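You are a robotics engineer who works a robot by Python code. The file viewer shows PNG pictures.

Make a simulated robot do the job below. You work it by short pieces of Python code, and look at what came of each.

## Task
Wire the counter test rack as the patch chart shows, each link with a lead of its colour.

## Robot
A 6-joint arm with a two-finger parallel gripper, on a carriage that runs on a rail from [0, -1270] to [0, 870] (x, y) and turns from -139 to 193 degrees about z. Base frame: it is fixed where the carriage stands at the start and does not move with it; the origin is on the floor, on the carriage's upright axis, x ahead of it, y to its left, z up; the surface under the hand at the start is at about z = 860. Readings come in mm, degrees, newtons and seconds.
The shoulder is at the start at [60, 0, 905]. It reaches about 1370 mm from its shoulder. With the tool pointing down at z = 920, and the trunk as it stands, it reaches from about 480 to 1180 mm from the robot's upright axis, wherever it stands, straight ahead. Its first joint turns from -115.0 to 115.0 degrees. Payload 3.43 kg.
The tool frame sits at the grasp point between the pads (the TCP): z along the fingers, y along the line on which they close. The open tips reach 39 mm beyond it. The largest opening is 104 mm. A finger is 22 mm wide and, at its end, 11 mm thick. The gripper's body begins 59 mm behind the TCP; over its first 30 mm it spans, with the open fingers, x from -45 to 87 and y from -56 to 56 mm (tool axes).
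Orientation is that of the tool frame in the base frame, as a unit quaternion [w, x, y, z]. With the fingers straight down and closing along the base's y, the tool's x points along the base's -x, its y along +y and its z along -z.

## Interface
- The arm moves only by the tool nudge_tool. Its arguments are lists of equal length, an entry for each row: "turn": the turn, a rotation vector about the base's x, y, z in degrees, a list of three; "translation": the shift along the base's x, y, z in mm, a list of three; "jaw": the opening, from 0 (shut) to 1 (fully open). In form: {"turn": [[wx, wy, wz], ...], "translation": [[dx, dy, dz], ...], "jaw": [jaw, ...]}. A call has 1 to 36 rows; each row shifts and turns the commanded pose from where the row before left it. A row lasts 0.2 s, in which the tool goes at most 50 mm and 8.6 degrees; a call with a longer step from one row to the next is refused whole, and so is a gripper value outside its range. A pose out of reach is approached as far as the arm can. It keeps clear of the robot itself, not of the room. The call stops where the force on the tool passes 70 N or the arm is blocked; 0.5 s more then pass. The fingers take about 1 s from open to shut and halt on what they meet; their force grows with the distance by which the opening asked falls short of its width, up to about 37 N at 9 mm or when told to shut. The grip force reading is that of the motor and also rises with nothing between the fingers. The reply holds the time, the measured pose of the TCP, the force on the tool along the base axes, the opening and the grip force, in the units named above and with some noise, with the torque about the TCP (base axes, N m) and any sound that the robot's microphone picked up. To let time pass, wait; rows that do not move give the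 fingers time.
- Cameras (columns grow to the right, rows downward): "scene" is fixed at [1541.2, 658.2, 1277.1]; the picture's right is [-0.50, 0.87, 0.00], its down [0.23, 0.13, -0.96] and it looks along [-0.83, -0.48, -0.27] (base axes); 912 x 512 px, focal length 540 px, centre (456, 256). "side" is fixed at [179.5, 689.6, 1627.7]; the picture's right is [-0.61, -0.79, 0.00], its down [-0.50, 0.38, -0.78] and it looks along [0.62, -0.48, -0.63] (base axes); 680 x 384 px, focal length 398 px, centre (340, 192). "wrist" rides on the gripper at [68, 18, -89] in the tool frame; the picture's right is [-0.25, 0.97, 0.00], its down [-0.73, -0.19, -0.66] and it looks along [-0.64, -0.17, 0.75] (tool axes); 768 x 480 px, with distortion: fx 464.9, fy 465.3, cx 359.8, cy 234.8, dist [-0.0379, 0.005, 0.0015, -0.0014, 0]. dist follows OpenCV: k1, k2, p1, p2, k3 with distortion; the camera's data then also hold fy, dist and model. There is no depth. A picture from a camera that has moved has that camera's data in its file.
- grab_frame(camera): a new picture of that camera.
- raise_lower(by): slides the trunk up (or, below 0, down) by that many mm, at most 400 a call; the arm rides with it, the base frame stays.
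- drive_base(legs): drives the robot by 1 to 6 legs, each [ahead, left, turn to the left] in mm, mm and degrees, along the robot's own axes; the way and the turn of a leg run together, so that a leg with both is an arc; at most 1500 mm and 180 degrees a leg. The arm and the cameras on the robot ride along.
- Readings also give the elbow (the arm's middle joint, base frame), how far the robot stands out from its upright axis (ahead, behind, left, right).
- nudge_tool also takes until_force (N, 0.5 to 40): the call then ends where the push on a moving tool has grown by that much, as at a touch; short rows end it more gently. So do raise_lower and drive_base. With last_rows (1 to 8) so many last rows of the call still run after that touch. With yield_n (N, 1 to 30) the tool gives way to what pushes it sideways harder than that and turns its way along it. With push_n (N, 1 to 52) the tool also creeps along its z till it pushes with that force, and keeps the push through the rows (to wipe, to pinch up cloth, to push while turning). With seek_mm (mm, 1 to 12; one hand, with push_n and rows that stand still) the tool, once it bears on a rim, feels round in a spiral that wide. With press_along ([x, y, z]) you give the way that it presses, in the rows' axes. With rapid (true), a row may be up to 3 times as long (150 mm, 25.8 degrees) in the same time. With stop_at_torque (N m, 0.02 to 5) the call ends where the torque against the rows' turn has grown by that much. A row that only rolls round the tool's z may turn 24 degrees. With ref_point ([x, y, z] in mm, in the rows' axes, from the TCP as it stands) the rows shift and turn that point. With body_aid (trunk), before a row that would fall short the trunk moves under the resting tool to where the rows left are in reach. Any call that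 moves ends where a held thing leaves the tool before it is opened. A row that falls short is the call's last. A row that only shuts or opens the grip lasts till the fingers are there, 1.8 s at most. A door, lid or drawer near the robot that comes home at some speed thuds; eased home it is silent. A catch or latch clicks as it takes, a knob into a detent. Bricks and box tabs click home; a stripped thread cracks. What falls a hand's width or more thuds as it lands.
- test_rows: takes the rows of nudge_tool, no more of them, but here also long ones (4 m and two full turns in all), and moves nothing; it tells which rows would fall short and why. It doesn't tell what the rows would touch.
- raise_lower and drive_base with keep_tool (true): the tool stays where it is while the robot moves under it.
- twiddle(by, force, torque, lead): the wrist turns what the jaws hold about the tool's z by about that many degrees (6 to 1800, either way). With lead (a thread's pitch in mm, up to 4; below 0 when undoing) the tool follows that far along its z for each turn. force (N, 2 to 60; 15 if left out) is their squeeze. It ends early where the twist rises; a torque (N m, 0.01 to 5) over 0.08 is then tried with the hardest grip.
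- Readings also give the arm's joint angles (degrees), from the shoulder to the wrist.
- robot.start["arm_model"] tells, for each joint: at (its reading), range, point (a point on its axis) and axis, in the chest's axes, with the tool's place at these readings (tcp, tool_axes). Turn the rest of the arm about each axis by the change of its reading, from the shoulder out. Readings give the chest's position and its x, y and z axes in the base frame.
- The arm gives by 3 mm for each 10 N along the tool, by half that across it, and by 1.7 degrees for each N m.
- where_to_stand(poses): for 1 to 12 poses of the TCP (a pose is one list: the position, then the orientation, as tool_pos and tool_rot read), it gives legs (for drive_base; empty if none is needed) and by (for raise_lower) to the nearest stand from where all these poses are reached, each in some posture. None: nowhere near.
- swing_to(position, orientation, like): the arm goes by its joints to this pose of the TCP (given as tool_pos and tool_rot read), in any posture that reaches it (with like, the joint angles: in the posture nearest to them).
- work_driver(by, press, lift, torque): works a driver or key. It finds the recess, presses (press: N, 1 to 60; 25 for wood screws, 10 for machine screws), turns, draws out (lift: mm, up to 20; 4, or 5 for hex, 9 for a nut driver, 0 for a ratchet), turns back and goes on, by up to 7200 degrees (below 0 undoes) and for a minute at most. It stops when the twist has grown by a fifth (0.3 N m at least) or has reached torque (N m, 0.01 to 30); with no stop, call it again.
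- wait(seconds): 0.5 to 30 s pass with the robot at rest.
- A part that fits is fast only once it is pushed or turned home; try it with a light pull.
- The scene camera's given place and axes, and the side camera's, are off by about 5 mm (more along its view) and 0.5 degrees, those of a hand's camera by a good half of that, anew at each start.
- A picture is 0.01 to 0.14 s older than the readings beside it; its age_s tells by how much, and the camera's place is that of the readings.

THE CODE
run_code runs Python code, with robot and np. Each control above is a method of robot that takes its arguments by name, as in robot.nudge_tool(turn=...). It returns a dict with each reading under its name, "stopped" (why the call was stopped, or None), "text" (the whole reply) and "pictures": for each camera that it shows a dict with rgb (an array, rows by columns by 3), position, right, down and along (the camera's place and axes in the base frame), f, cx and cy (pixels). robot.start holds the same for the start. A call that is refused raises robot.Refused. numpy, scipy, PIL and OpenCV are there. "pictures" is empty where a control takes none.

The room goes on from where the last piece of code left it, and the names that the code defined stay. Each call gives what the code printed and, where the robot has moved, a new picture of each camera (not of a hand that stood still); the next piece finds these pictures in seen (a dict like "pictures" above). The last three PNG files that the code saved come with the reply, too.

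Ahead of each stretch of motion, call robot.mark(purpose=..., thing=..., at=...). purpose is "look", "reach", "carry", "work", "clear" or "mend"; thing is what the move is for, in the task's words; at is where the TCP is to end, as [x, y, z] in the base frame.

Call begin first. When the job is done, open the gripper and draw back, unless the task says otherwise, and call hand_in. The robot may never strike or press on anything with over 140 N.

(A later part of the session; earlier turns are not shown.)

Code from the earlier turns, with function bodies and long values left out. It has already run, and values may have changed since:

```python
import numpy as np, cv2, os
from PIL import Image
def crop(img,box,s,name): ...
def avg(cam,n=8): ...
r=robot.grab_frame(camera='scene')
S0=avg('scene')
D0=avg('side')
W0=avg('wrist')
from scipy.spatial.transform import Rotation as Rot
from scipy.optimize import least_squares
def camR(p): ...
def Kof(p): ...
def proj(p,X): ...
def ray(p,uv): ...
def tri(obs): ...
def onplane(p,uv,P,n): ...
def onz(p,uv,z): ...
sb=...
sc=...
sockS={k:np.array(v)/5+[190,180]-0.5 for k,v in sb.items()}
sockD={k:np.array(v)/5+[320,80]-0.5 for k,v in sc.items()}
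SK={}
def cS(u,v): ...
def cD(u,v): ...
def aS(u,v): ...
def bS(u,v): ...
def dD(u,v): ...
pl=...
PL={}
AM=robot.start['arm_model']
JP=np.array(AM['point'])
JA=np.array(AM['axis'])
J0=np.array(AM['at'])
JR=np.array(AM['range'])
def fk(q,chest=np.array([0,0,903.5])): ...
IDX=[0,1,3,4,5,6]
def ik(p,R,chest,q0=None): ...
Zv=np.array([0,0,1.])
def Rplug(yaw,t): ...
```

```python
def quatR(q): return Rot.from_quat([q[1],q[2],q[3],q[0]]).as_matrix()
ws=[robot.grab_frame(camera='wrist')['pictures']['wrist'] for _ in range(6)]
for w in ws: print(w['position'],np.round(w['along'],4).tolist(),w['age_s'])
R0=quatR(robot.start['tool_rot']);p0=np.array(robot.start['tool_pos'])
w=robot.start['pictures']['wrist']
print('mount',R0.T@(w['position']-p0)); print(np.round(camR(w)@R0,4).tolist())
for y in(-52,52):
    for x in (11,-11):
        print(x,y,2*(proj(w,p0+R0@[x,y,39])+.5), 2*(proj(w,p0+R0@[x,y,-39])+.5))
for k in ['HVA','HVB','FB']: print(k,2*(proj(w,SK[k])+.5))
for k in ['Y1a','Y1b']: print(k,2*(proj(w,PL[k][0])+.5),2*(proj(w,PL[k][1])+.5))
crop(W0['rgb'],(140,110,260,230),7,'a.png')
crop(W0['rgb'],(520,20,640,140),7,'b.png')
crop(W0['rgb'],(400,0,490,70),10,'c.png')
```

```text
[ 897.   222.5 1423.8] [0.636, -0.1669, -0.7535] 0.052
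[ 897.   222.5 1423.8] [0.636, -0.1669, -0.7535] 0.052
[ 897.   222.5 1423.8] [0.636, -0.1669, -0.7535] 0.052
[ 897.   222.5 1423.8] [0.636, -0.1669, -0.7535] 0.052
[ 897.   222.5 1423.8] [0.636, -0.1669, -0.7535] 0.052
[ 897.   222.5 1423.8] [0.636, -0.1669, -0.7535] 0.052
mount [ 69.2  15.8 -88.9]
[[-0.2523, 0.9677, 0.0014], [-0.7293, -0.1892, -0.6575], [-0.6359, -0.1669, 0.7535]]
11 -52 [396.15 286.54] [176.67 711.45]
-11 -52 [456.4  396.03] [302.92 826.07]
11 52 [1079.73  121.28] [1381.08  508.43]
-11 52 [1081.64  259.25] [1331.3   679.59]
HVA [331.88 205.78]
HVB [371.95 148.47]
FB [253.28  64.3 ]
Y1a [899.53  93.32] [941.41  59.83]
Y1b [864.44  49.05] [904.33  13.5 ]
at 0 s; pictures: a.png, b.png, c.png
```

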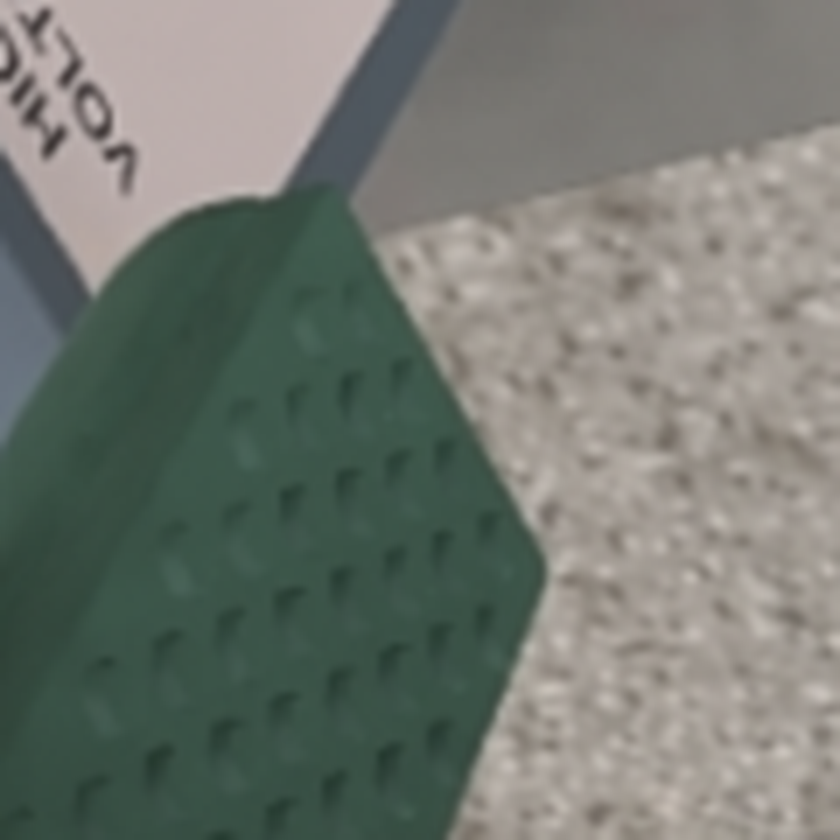

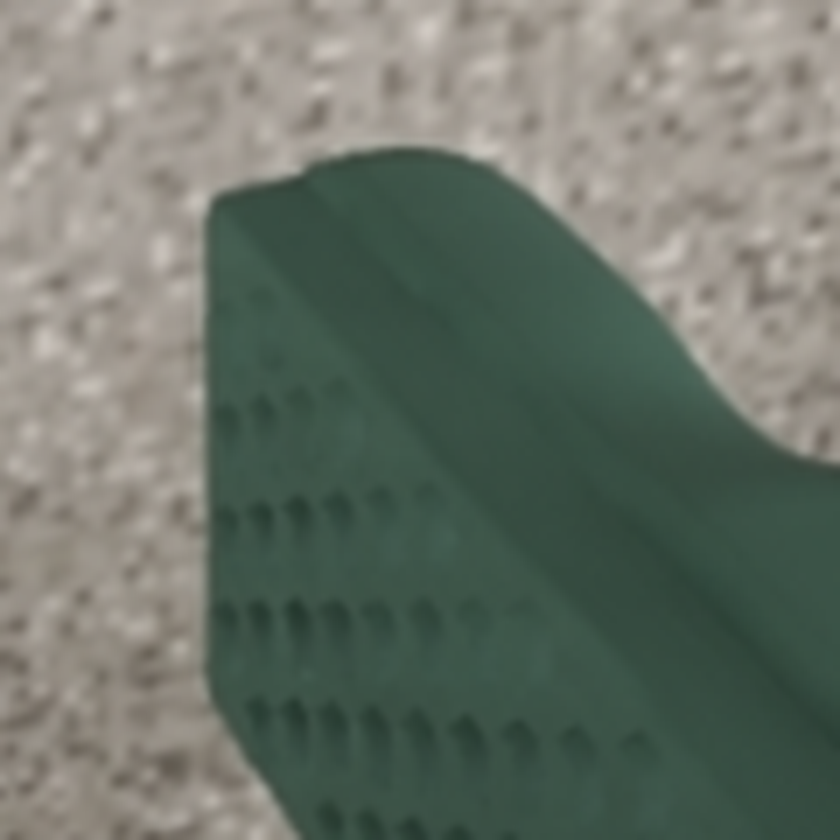

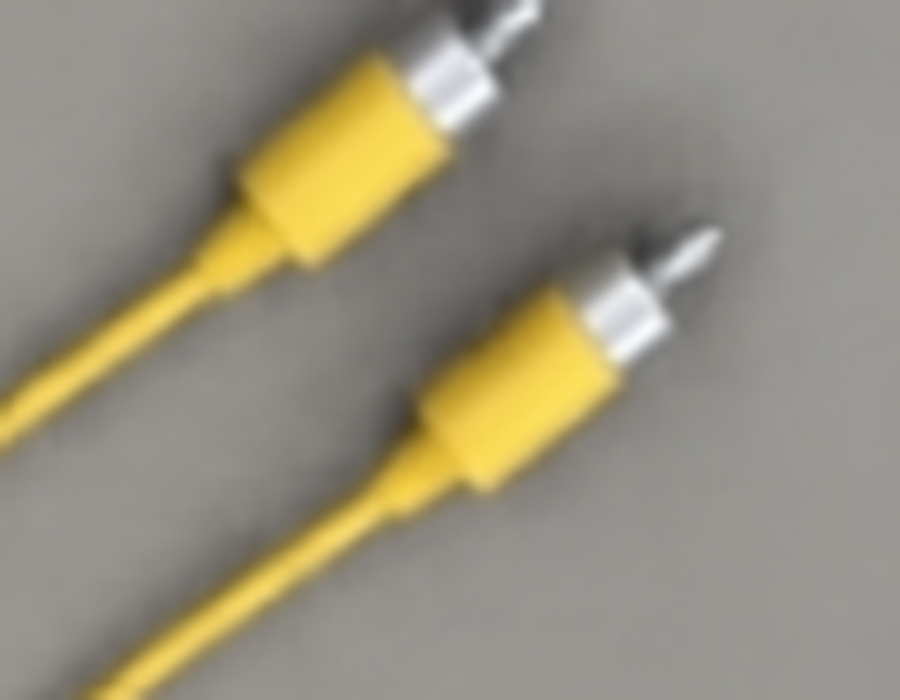

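```python
from scipy.interpolate import CubicSpline, PchipInterpolator
TILT=22.
GT=np.array([1.6,0,36.])     # grasp point on the plug's axis, tool frame
ST={'r':robot.start,'jaw':1.0}
LOG=[]
def pose(r=None):
    r=r or ST['r']; return np.array(r['tool_pos'],float),quatR(r['tool_rot'])
def yawtilt(R):
    y=R[:,1]; d=np.cross(y,Zv); d/=np.linalg.norm(d)
    return np.degrees(np.arctan2(d[1],d[0])),np.degrees(np.arctan2(R[:,2]@d,-R[2,2]))
def state():
    p,R=pose(); ya,t=yawtilt(R); return np.r_[p+R@GT,ya,t]
def dvec(yaw): return np.array([np.cos(np.radians(yaw)),np.sin(np.radians(yaw)),0])
def bez(C,s):
    C=np.array(C,float)[None].repeat(len(s),0)
    while C.shape[1]>1: C=C[:,:-1]*(1-s)[:,None,None]+C[:,1:]*s[:,None,None]
    return C[:,0]
def plan(keys,v=40,w=8.0,acc=2.5,mode='bez',start=None):
    """keys: [x,y,z,yaw,tilt] of the grasp point after the present one"""
    s0=state() if start is None else np.array(start,float); C=[s0]+[np.array(k,float) for k in keys]
    s=np.linspace(0,1,400)
    if mode=='bez': Q=bez(C,s)
    else:
        C=np.array(C); dd=np.r_[0,np.cumsum(np.maximum(np.linalg.norm(np.diff(C[:,:3],axis=0),axis=1),2*abs(np.diff(C[:,3])))**.7)]
        Q=PchipInterpolator(dd/dd[-1],C)(s)
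    Rs=np.array([Rplug(q[3],q[4]) for q in Q]); Ps=Q[:,:3]-Rs@GT
    if start is None:
        p,R=pose(); e=Rot.from_matrix(R@Rs[0].T).as_rotvec()
        Rs=np.array([Rot.from_rotvec(e*(1-si)).as_matrix()@Ri for si,Ri in zip(s,Rs)]); Ps=Q[:,:3]-Rs@GT
    dl=np.linalg.norm(np.diff(Ps,axis=0),axis=1)/v
    da=np.degrees((Rot.from_matrix(Rs[1:])*Rot.from_matrix(Rs[:-1]).inv()).magnitude())/w
    c=np.r_[0,np.cumsum(np.maximum(dl,da)+1e-9)]
    n=max(1,int(np.ceil(c[-1]+acc-1e-6))) if c[-1]>acc else max(1,int(np.ceil(2*np.sqrt(c[-1]*acc))))
    tt=np.arange(n)+.5; vel=np.minimum(1,np.minimum(tt,n-tt)/acc)
    cc=np.r_[0,np.cumsum(vel)]/vel.sum()*c[-1]
    si=np.interp(cc,c,np.arange(len(c)))
    from scipy.spatial.transform import Slerp
    RR=Slerp(np.arange(len(c)),Rot.from_matrix(Rs))(np.clip(si,0,len(c)-1)); PP=np.array([np.interp(si,np.arange(len(c)),Ps[:,i]) for i in range(3)]).T
    return np.diff(PP,axis=0),np.degrees((RR[1:]*RR[:-1].inv()).as_rotvec()),PP,RR
def show(r):
    print('t',r['time'],'stopped',r['stopped'],'G',state().round(2),'F',r['wrist_force'],'M',r['moment'],'grip',r['grip_width'],r['grip_force'])
    ex=[l for l in r['text'].split('\n') if not any(l.startswith(k) for k in['time','tool_','wrist_force','moment','grip_','joint a','elbow','trunk travel','robot x','stands','chest'])]
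    if ex: print('   ',ex)
def rows(tr,tu=None,jaw=None,**kw):
    tr=np.array(tr,float).reshape(-1,3); n=len(tr)
    tu=np.zeros((n,3)) if tu is None else np.array(tu,float)
    jaw=[ST['jaw']]*n if jaw is None else ([jaw]*n if np.isscalar(jaw) else list(jaw))
    r=robot.nudge_tool(turn=tu.tolist(),translation=tr.tolist(),jaw=[float(j) for j in jaw],**kw)
    ST['r']=r; ST['jaw']=float(jaw[-1]); LOG.append(r); show(r); return r
def tcp_of(k): return (np.array(k[:3],float)-Rplug(k[3],k[4])@GT).round(1).tolist()
def go(keys,jaw=None,jawfrom=0,test=True,kw={},**pk):
    tr,tu,PP,RR=plan(keys,**pk); n=len(tr)
    j=[ST['jaw']]*n
    if jaw is not None: j=[ST['jaw'] if i<jawfrom*n else jaw for i in range(n)]
    if test and n>6:
        t=robot.test_rows(turn=tu.tolist(),translation=tr.tolist(),jaw=j); print(n,'rows; test:',t['text'][:200])
    return rows(tr,tu,j,**kw)
print(state())
X,T=PL['R1a']; yaw=94.
R=Rplug(yaw,TILT); pre=np.r_[np.r_[X[:2],867]-55*R[:,2],yaw,TILT]
tr,tu,PP,RR=plan([pre]); print(len(tr),np.linalg.norm(tr,axis=1).max(),np.linalg.norm(tu,axis=1).max(),pre)
print(robot.test_rows(turn=tu.tolist(),translation=tr.tolist(),jaw=[.25]*len(tr)))
robot.mark(purpose='reach',thing='first plug of a red lead',at=tcp_of(pre))
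r=go([pre],jaw=25/104,jawfrom=.3,test=False)
print(r['joint angles'],r['pictures'].keys())
```

```text
[ 964.6  206.7 1298.9    0.     0. ]
15 31.18281028475908 7.661634898825315 [1016.86  183.    918.     94.     22.  ]
{'stopped': None, 'text': 'every row is in reach', 'every row is in reach': '', 'pictures': {}}
t 3.5 stopped None G [1016.23  183.4   916.39   94.02   21.87] F [-0.3, 0.3, 0.3] M [0.03, 0.04, 0.0] grip 24.6 0.1
    ["joints allow a turn about the tool's z of: [270.0, -70.0]"]
[-5.4, 47.7, 0.0, 71.6, 24.9, 62.4, -100.6] dict_keys([])
at 4 s; pictures: scene, wrist, side
```

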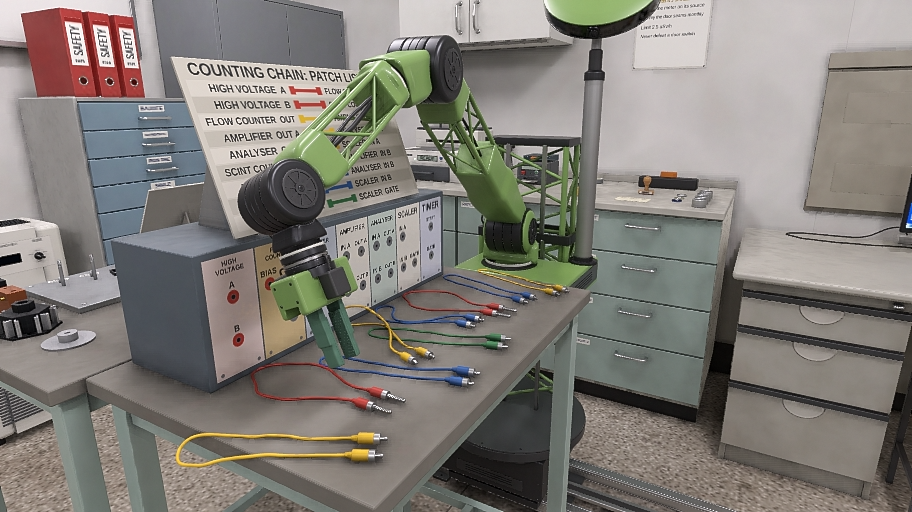

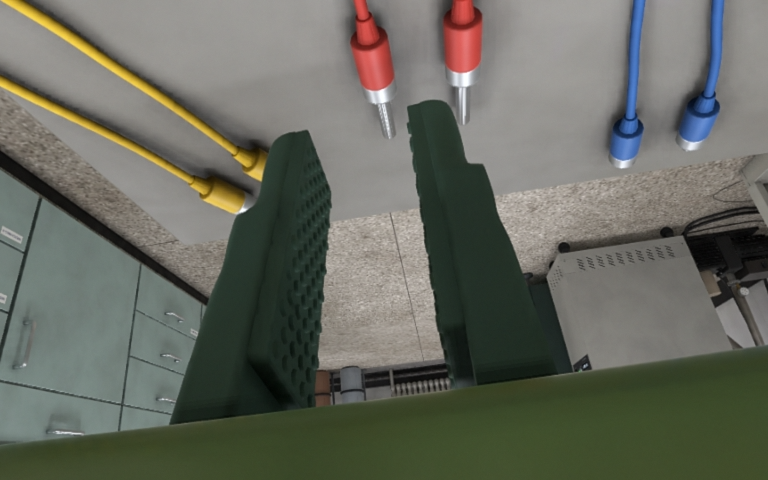

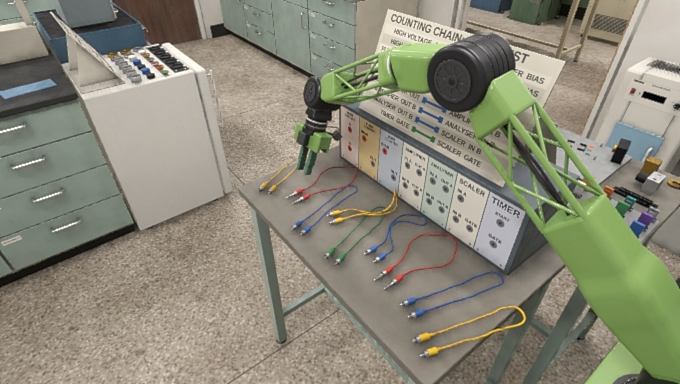

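```python
def snap(cam='wrist',n=1):
    p=avg(cam,n); p['tp'],p['tR']=pose(); p['gw']=ST['r']['grip_width']; return p
W0['tp'],W0['tR'],W0['gw']=p0,R0,104.
W1=snap('wrist',4); S1=snap('scene',4); D1=snap('side',4)
print('mount',W1['tR'].T@(W1['position']-W1['tp'])); print(np.round(camR(W1)@W1['tR'],4).tolist())
print(r['text'])
crop(W1['rgb'],(260,0,520,220),5,'a.png')
crop(S1['rgb'],(230,150,430,420),4,'b.png')
crop(W1['rgb'],(580,60,760,200),6,'c.png')
```

```text
mount [ 67.09  19.99 -91.73]
[[-0.2552, 0.9669, -0.0016], [-0.7273, -0.193, -0.6587], [-0.6371, -0.1669, 0.7524]]
time: 3.5
tool_pos: [1017.0, 171.5, 950.4]
tool_rot: [-0.13, 0.718, -0.669, -0.138]
wrist_force: [-0.3, 0.3, 0.3]
moment: [0.03, 0.04, 0.0]
grip_width: 24.6
grip_force: 0.1
joint angles: [-5.4, 47.7, 0.0, 71.6, 24.9, 62.4, -100.6]
elbow: [600.1, 52.3, 1333.8]
joints allow a turn about the tool's z of: [270.0, -70.0]
trunk travel left (down, up): [-520.0, 470.0]
robot x, y, heading: [-3.4, 0.4, 0.1]
stands out: [1080.0, 275.0, 1100.0, 1500.0]
chest position: [0.2, 0.7, 903.5]
chest axes: [[1.0, 0.0, 0.0001], [0.0, 1.0, -0.0002], [-0.0001, 0.0002, 1.0]]
at 4 s; pictures: a.png, b.png, c.png
```

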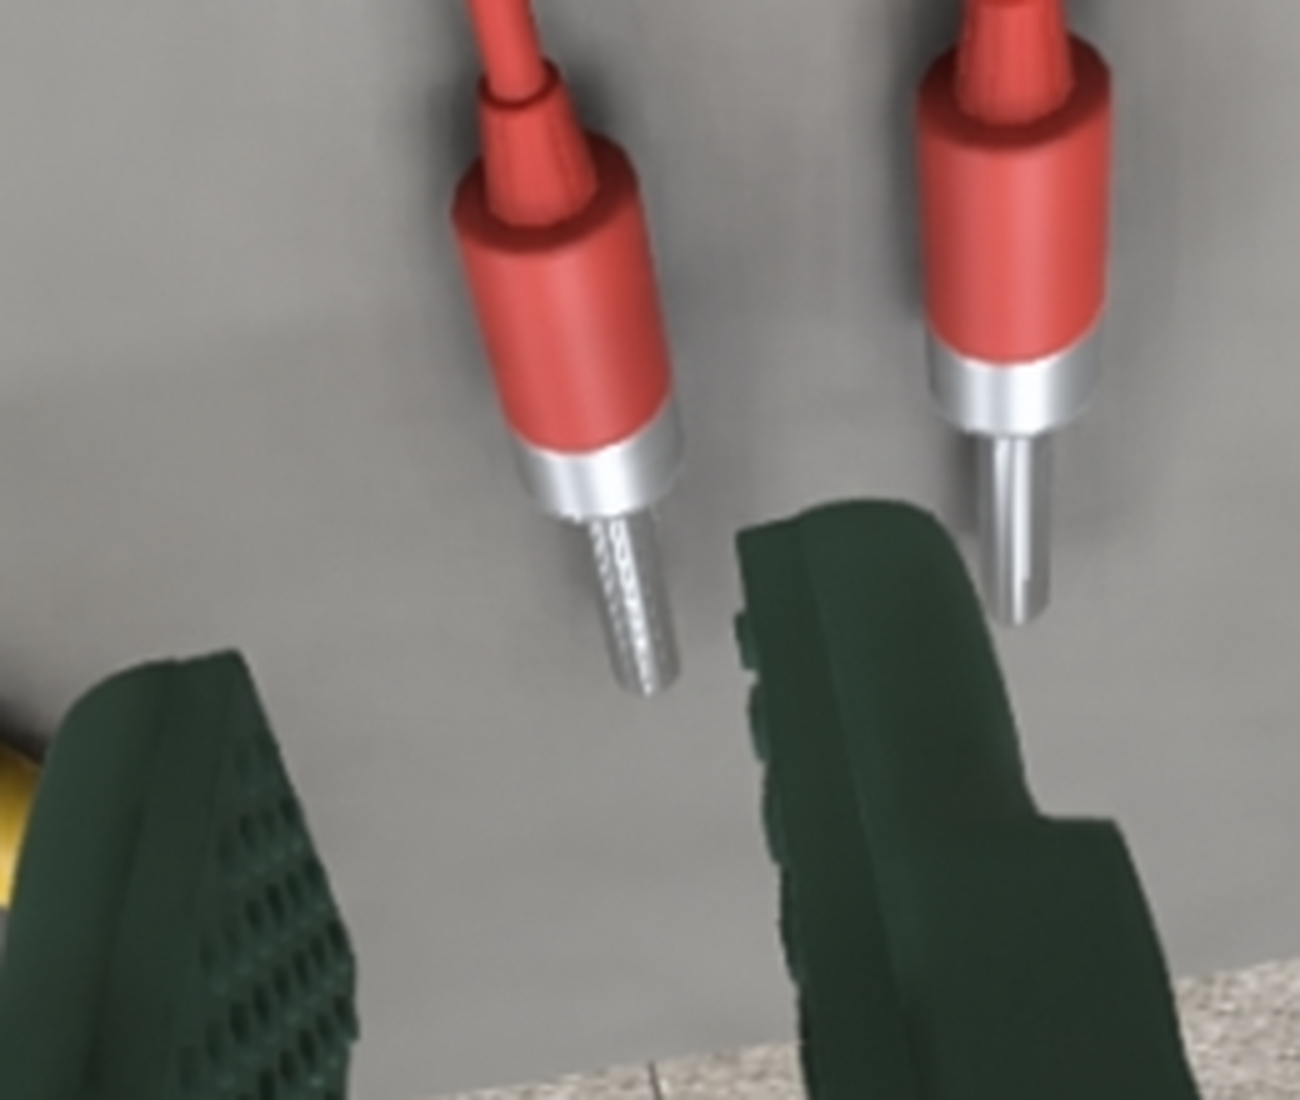

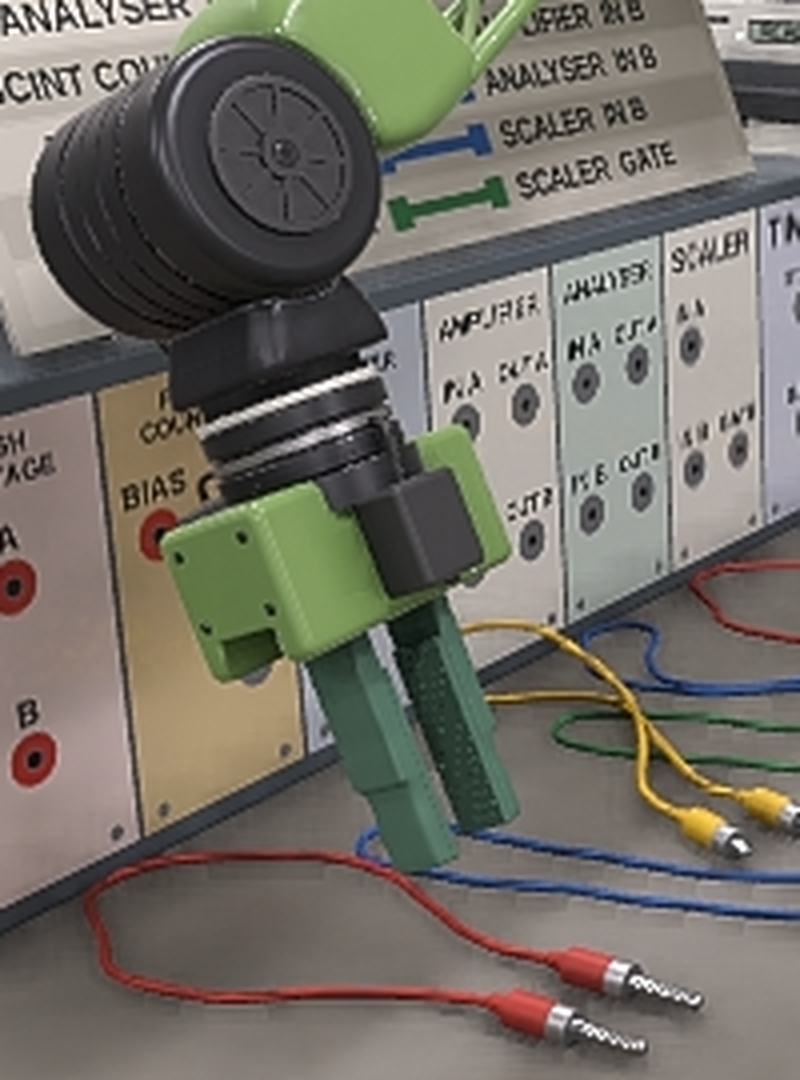

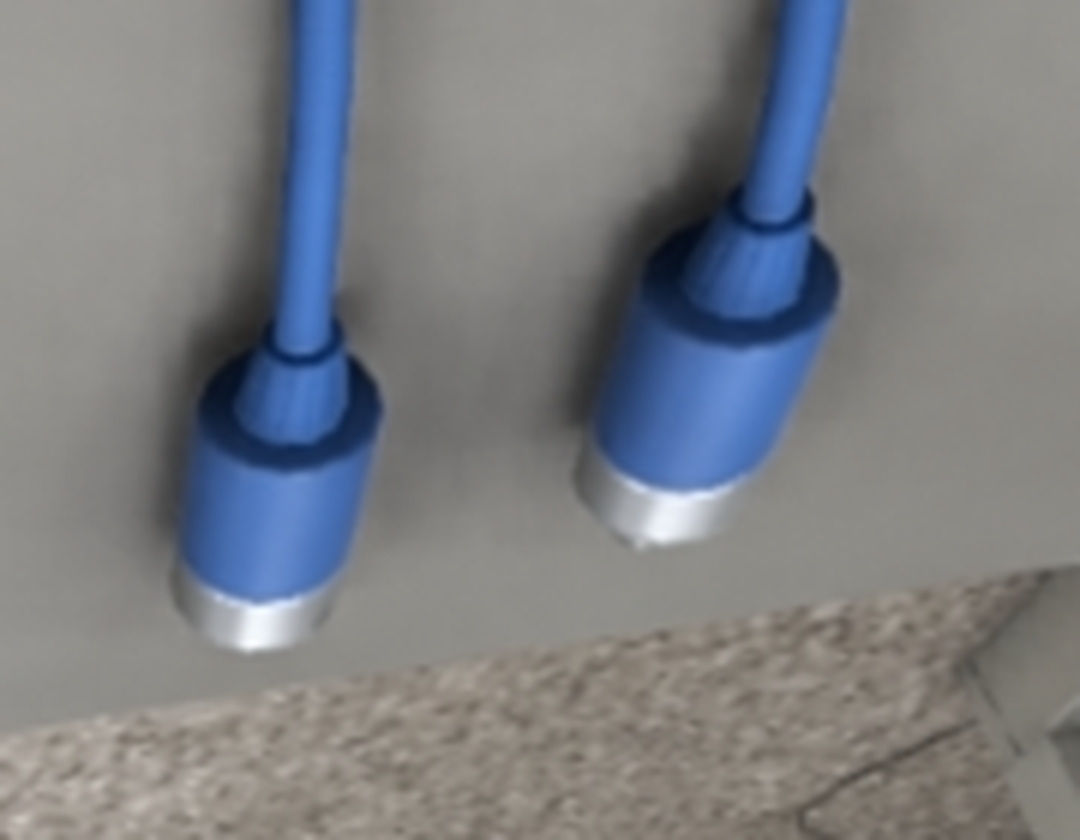

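```python
for i in range(4):
    r=robot.wait(seconds=0.5); w=robot.grab_frame(camera='wrist')['pictures']['wrist']
    p,R=pose(r); q=np.array(r['joint angles']); pf,Rf,_=fk(q,np.array(r['chest position']))
    print(p,r['tool_rot'],w['position'],R.T@(w['position']-p),pf,r['wrist_force'],r['grip_width'],r['joint angles'])
```

```text
[1016.7  171.   950.4] [-0.131, 0.718, -0.67, -0.138] [1003.5   73.5 1010.4] [ 66.96  19.65 -91.71] [1015.45  171.22  950.95] [-0.3, -0.3, 0.0] 24.6 [-5.4, 47.6, 0.0, 71.7, 24.9, 62.4, -100.5]
[1016.7  171.   950.5] [-0.131, 0.718, -0.67, -0.138] [1003.5   73.5 1010.4] [ 67.    19.65 -91.62] [1015.45  171.22  950.95] [0.1, 0.1, -0.5] 24.6 [-5.4, 47.6, 0.0, 71.7, 24.9, 62.4, -100.5]
[1016.7  171.   950.5] [-0.131, 0.718, -0.67, -0.138] [1003.5   73.5 1010.5] [ 66.96  19.65 -91.71] [1015.45  171.22  950.95] [0.6, -0.6, -0.1] 24.6 [-5.4, 47.6, 0.0, 71.7, 24.9, 62.4, -100.5]
[1016.7  171.   950.5] [-0.131, 0.718, -0.67, -0.138] [1003.5   73.5 1010.5] [ 66.96  19.65 -91.71] [1015.45  171.22  950.95] [0.1, -0.1, 0.6] 24.6 [-5.4, 47.6, 0.0, 71.7, 24.9, 62.4, -100.5]
at 6 s; pictures: scene, wrist, side
```

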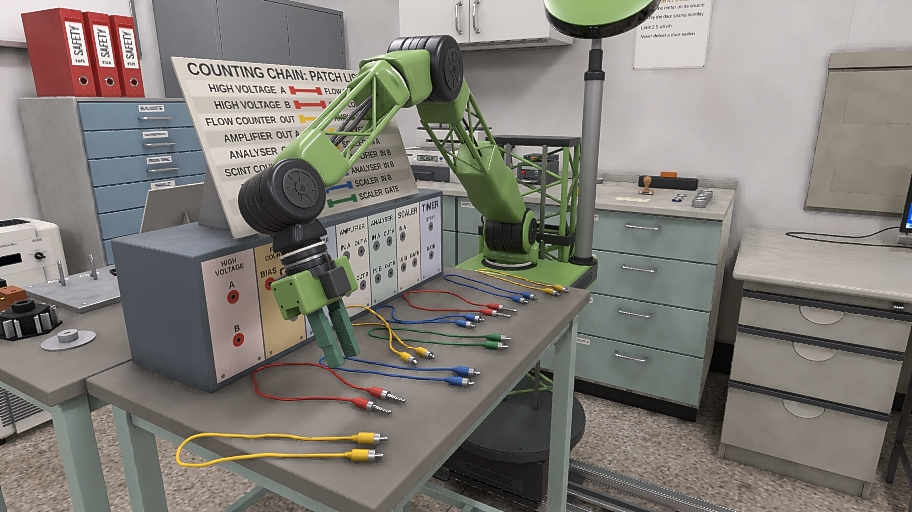

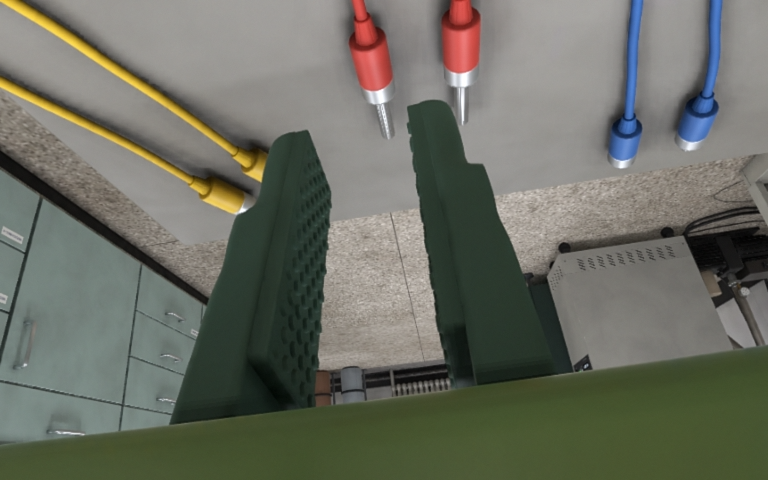

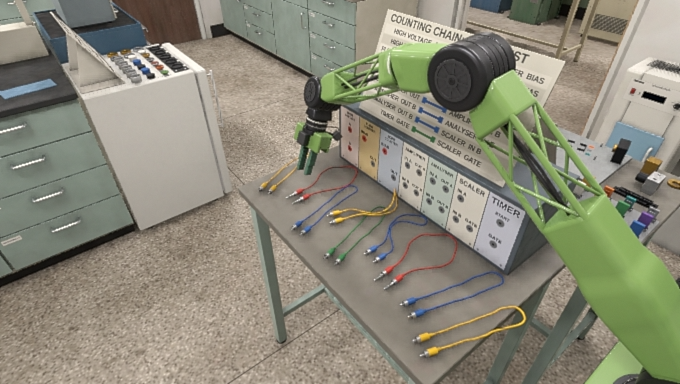

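```python
def px(u,v,s,o): return np.array([u,v])/s+np.array(o)-0.5
MR0=Rot.from_matrix(np.array([camR(W0)@R0,camR(W1)@W1['tR']])).mean().as_matrix(); MP0=np.array([68,18,-90.])
def wcam(mp,mR,tp=np.zeros(3),tR=np.eye(3)):
    M=mR@tR.T
    return dict(position=tp+tR@mp,right=M[0],down=M[1],along=M[2],f=464.9,fy=465.3,cx=359.8,cy=234.8,dist=W0['dist'])
FO=[((11,-52,39),px(338,180,7,(140,110))),((-11,-52,39),px(550,572,7,(140,110))),((11,52,39),px(207,195,7,(520,20))),((-11,52,39),px(207,690,7,(520,20))),
((11,-12.3,39),px(238,648,5,(260,0))),((-11,-12.3,39),px(356,960,5,(260,0))),((11,12.3,39),px(736,533,5,(260,0)))]
FB_=[((11,-52),px(162,637,2,(0,0))),((-11,-52),px(292,755,2,(0,0))),((11,52),px(1385,420,2,(0,0))),((-11,52),px(1330,595,2,(0,0)))]
def res(x,wr=1/0.3):
    c=wcam(MP0+x[:3],MR0@Rot.from_rotvec(np.radians(x[3:6])).as_matrix())
    e=[(proj(c,np.array(X)*[x[7],1,1])-uv)/.7 for X,uv in FO]+[(proj(c,[X[0]*x[7],X[1],x[6]])-uv)/3 for X,uv in FB_]
    return np.r_[np.concatenate(e),x[:3]/3,x[3:6]*wr,(x[7]-1)/.03]
s=least_squares(res,[0,0,0,0,0,0,-30,1]); print(s.x,MP0+s.x[:3]); print(s.fun.round(1))
MP=MP0+s.x[:3]; MR=MR0@Rot.from_rotvec(np.radians(s.x[3:6])).as_matrix()
c=wcam(MP,MR,W1['tp'],W1['tR'])
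print(c['position'],W1['position'],wcam(MP,MR,p0,R0)['position'],W0['position'])
# back-face centres and widths
for nm,uv,l,rr,s_,o in [('R1a',(545,190),(452,212),(638,168),5,(260,0)),('R1b',(1015,88),(918,98),(1113,78),5,(260,0)),('B1a',(290,408),(196,408),(384,408),6,(580,60)),('B1b',(742,282),(642,284),(841,280),6,(580,60))]:
    for z in (864,867,870):
        P=onz(c,px(*uv,s_,o),z); a=ray(c,px(*l,s_,o));b=ray(c,px(*rr,s_,o))
        print(nm,z,P,'dia',(np.linalg.norm(P-c['position'])*np.linalg.norm(a-b)).round(2))
print('tips',onz(c,px(647,680,5,(260,0)),867),onz(c,px(1017,610,5,(260,0)),867))
```

```text
[ -4.92  -0.53   9.28  -0.55  -0.71  -0.73 -25.98   0.9 ] [ 63.08  17.47 -80.72]
[ -2.4  19.6  -2.1  14.3   1.1  14.3   2.9  10.3   8.3 -18.4   5.1 -24.8 -10.9 -16.6   1.6   1.9  -0.7   1.1  -4.1   1.2  -1.2   0.6  -1.6  -0.2   3.1  -1.8
  -2.4  -2.4  -3.2]
[1005.69   81.87 1001.78] [1003.7   73.9 1010.5] [ 903.12  224.17 1415.62] [ 897.   222.5 1423.8]
R1a 864 [1011.31  193.37  864.  ] dia 13.45
R1a 867 [1011.18  190.94  867.  ] dia 13.15
R1a 870 [1011.06  188.51  870.  ] dia 12.86
R1b 864 [978.13 193.05 864.  ] dia 13.22
R1b 867 [978.73 190.63 867.  ] dia 12.93
R1b 870 [979.33 188.21 870.  ] dia 12.64
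B1a 864 [897.98 273.96 864.  ] dia 13.41
B1a 867 [900.32 269.78 867.  ] dia 13.12
B1a 870 [902.67 265.59 870.  ] dia 12.83
B1b 864 [865.53 267.69 864.  ] dia 12.89
B1b 867 [868.58 263.64 867.  ] dia 12.61
B1b 870 [871.63 259.6  870.  ] dia 12.33
tips [1011.06  244.38  867.  ] [978.24 244.22 867.  ]
at 6 s; pictures: none, as the robot has not moved
```

```python
from PIL import ImageDraw
def overlay(p,box,s,lines=(),pts=(),cam=None):
    cam=cam or p
    im=Image.fromarray(np.clip(np.asarray(p['rgb']),0,255).astype(np.uint8)).crop(box); im=im.resize((int(im.width*s),int(im.height*s)),Image.LANCZOS)
    d=ImageDraw.Draw(im)
    f=lambda X:(proj(cam,X)+.5-np.array(box[:2]))*s
    for L in lines:
        col='red'
        if isinstance(L,tuple): L,col=L
        d.line([tuple(u) for u in f(np.array(L))],fill=col,width=1)
    for X in pts:
        col='cyan'
        if isinstance(X,tuple): X,col=X
        u=f(X); d.line([u[0]-5,u[1],u[0]+5,u[1]],fill=col); d.line([u[0],u[1]-5,u[0],u[1]+5],fill=col)
    return im
def fingl(tp,tR,w,zt=39):
    L=[]
    for sg in(-1,1):
        a,b=sg*w/2,sg*(w/2+11)
        L.append([tp+tR@v for v in [(11,a,zt),(11,b,zt),(-11,b,zt),(-11,a,zt),(11,a,zt)]])
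        for x in(11,-11): L.append([tp+tR@v for v in[(x,a,zt),(x,a,0)]])
    return L
def hcat(ims,name):
    W=sum(i.width for i in ims);H=max(i.height for i in ims);o=Image.new('RGB',(W,H));x=0
    for i in ims:o.paste(i,(x,0));x+=i.width
    o.save(name)
hcat([overlay(S0,(310,0,430,100),7,fingl(p0,R0,104)),overlay(S1,(290,290,380,390),7,fingl(W1['tp'],W1['tR'],24.6))],'a.png')
hcat([overlay(D0,(255,0,335,80),9,fingl(p0,R0,104)),overlay(D1,(280,110,350,190),9,fingl(W1['tp'],W1['tR'],24.6))],'b.png')
overlay(W1,(150,60,600,440),3,fingl(W1['tp'],W1['tR'],24.6)).save('c.png')
```

```text
at 6 s; pictures: a.png, b.png, c.png
```

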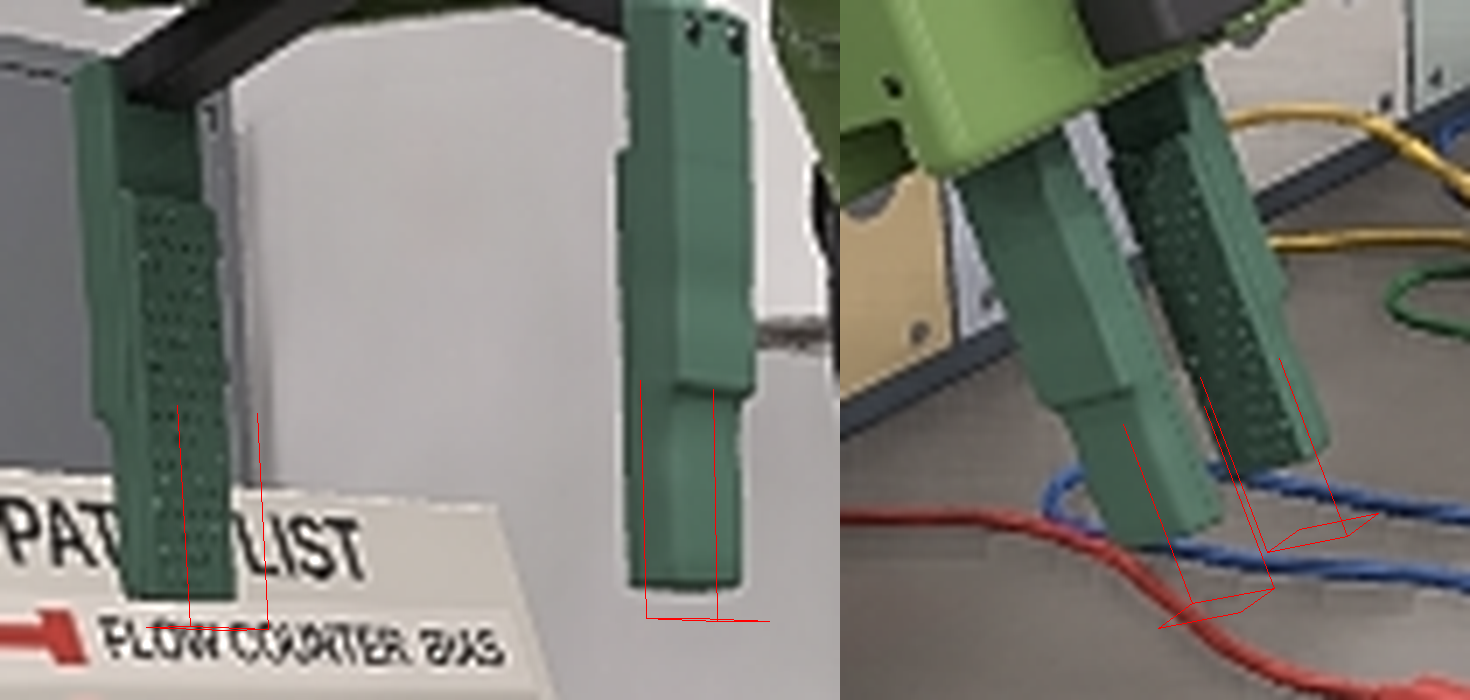

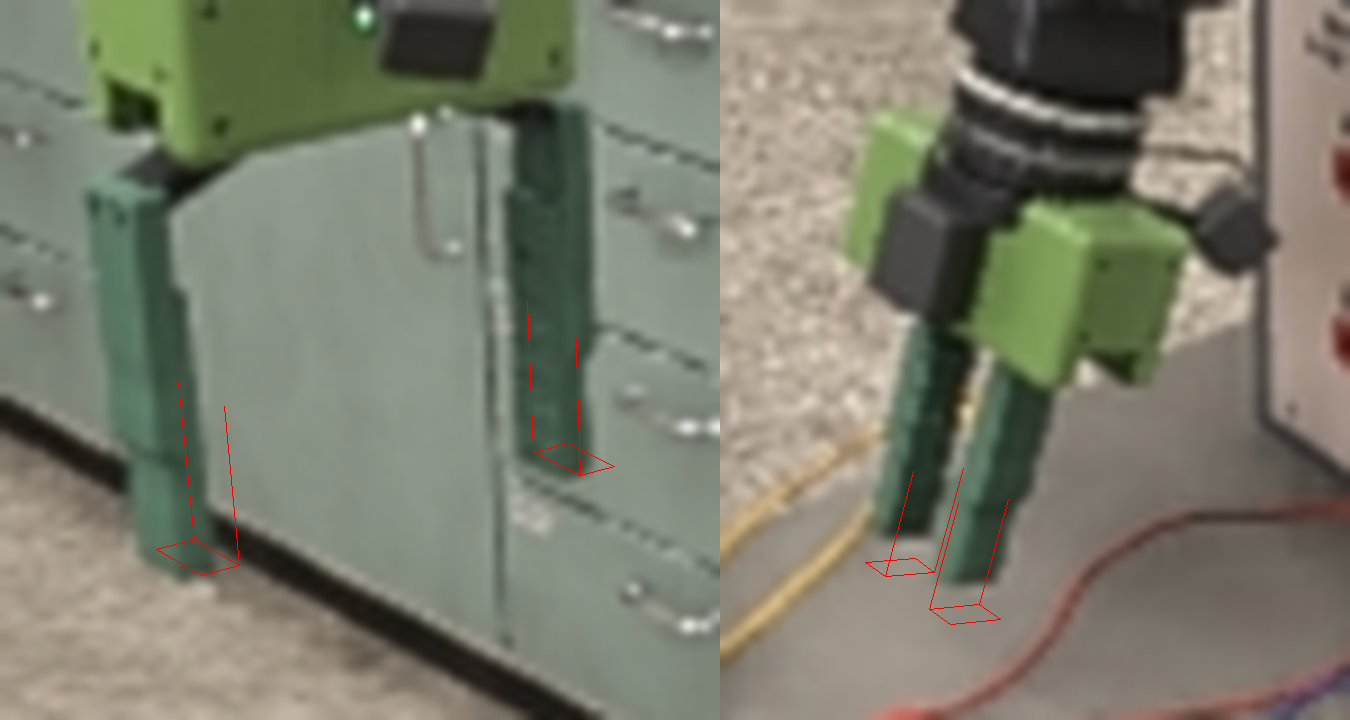

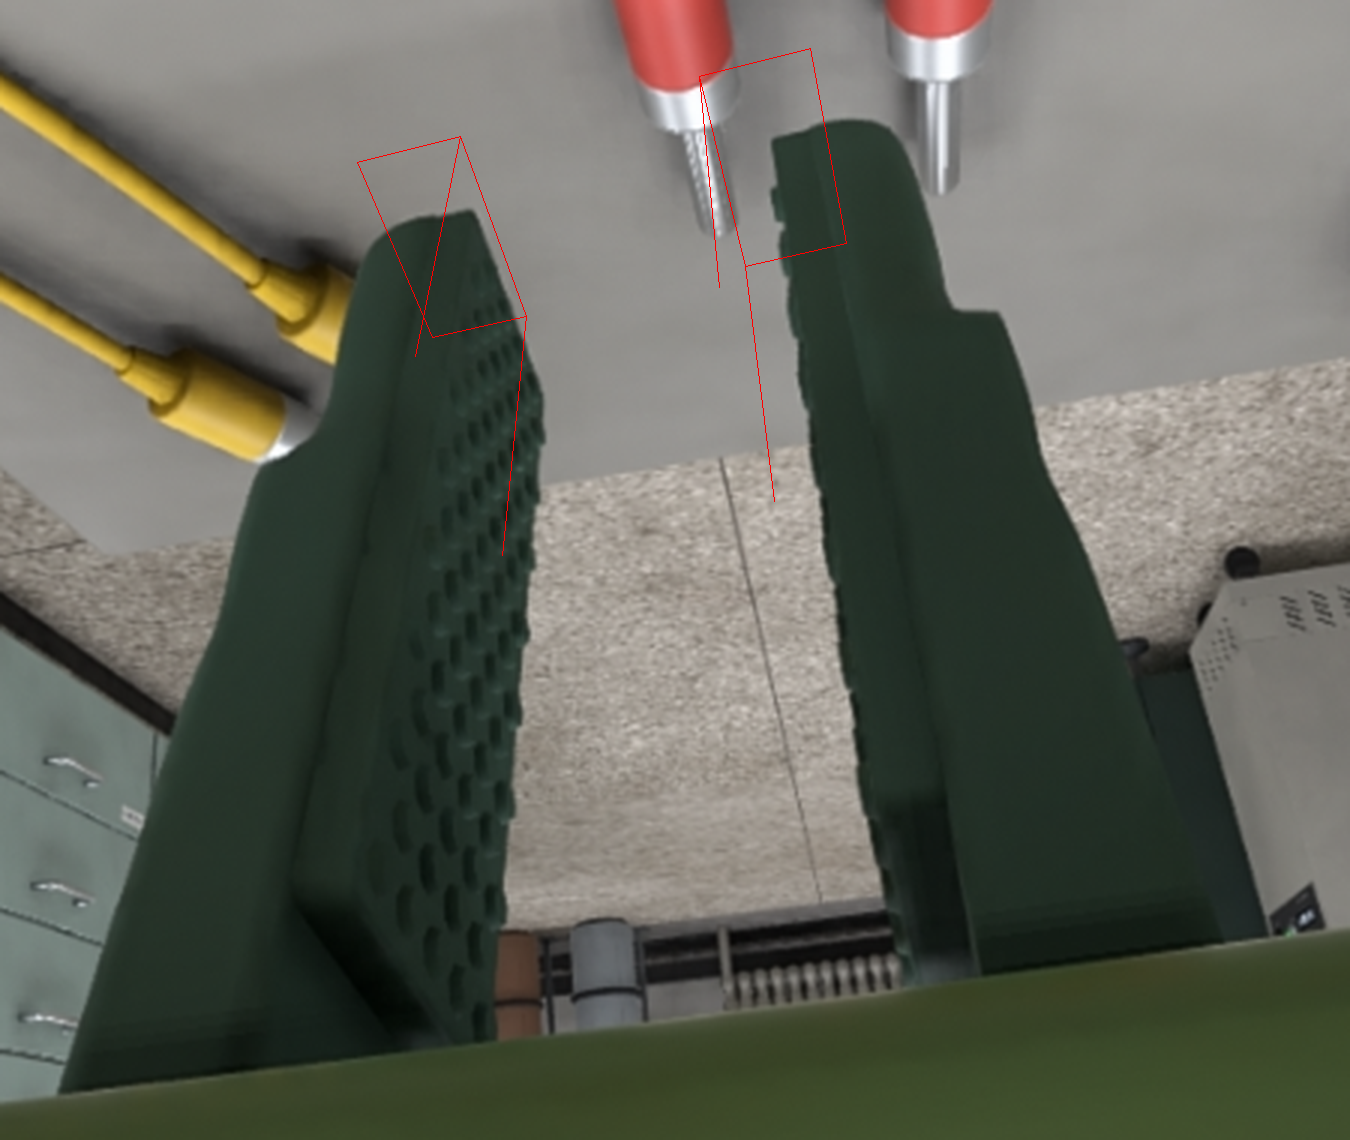

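```python
FO=[((11,-1,104),px(338,180,7,(140,110))),((-11,-1,104),px(550,572,7,(140,110))),((11,1,104),px(207,195,7,(520,20))),((-11,1,104),px(207,690,7,(520,20))),
((11,-1,24.6),px(238,648,5,(260,0))),((-11,-1,24.6),px(356,960,5,(260,0))),((11,1,24.6),px(736,533,5,(260,0)))]
FB_=[((11,-1,104),px(162,637,2,(0,0))),((-11,-1,104),px(292,755,2,(0,0))),((11,1,104),px(1385,420,2,(0,0))),((-11,1,104),px(1330,595,2,(0,0)))]
def res(x):
    c=wcam(MP0+x[:3],MR0@Rot.from_rotvec(np.radians(x[3:6])).as_matrix())
    f=lambda X,z:[X[0]*x[7],X[1]*(X[2]+x[9])/2,z-x[8]*(104-X[2])/2]
    e=[(proj(c,f(X,39))-uv)/.7 for X,uv in FO]+[(proj(c,f(X,x[6]))-uv)/3 for X,uv in FB_]
    return np.r_[np.concatenate(e),(x[:3]-[0,0,1])/3,x[3:6]/.3,(x[7]-1)/.05]
s=least_squares(res,[0,0,0,0,0,0,-30,1,.3,0]); print(s.x,MP0+s.x[:3]); print(s.fun.round(1))
J=s.jac; print('sd',np.sqrt(np.diag(np.linalg.inv(J.T@J))))
MP=MP0+s.x[:3]; MR=MR0@Rot.from_rotvec(np.radians(s.x[3:6])).as_matrix()
c=wcam(MP,MR,W1['tp'],W1['tR'])
print(c['position'],W1['position'],wcam(MP,MR,p0,R0)['position'],W0['position'])
for nm,uv,l,rr,s_,o in [('R1a',(545,190),(452,212),(638,168),5,(260,0)),('R1b',(1015,88),(918,98),(1113,78),5,(260,0)),('B1a',(290,408),(196,408),(384,408),6,(580,60)),('B1b',(742,282),(642,284),(841,280),6,(580,60))]:
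    for z in (864,867,870):
        P=onz(c,px(*uv,s_,o),z); a=ray(c,px(*l,s_,o));b=ray(c,px(*rr,s_,o))
        print(nm,z,P,'dia',(np.linalg.norm(P-c['position'])*np.linalg.norm(a-b)).round(2))
crop(W0['rgb'],(90,0,240,110),8,'a.png')
crop(W1['rgb'],(170,130,290,230),8,'b.png')
crop(S0['rgb'],(335,375,415,470),10,'c.png')
```

```text
[ -3.53  -2.6    3.97  -0.21  -0.1    0.12 -30.91   0.96   0.37   2.1 ] [ 64.47  15.4  -86.03]
[-0.5  0.6  0.2 -0.7 -0.1  0.3 -0.  -0.3  0.3 -0.2 -0.   1.   0.3 -0.9  1.   0.3 -0.5  0.5 -1.1 -0.1  0.3  0.5 -1.2 -0.9  1.  -0.7 -0.3  0.4 -0.7]
sd [0.53 0.44 0.55 0.16 0.22 0.12 0.46 0.01 0.01 0.31]
[1007.97   78.77 1006.19] [1003.7   73.9 1010.5] [ 901.73  222.1  1420.93] [ 897.   222.5 1423.8]
R1a 864 [1011.85  196.42  864.  ] dia 14.0
R1a 867 [1011.77  193.94  867.  ] dia 13.7
R1a 870 [1011.68  191.46  870.  ] dia 13.41
R1b 864 [977.32 195.56 864.  ] dia 13.76
R1b 867 [977.97 193.1  867.  ] dia 13.47
R1b 870 [978.62 190.63 870.  ] dia 13.18
B1a 864 [891.75 279.81 864.  ] dia 14.06
B1a 867 [894.21 275.57 867.  ] dia 13.76
B1a 870 [896.66 271.32 870.  ] dia 13.46
B1b 864 [857.9  272.63 864.  ] dia 13.51
B1b 867 [861.07 268.54 867.  ] dia 13.22
B1b 870 [864.23 264.45 870.  ] dia 12.94
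at 6 s; pictures: a.png, b.png, c.png
```

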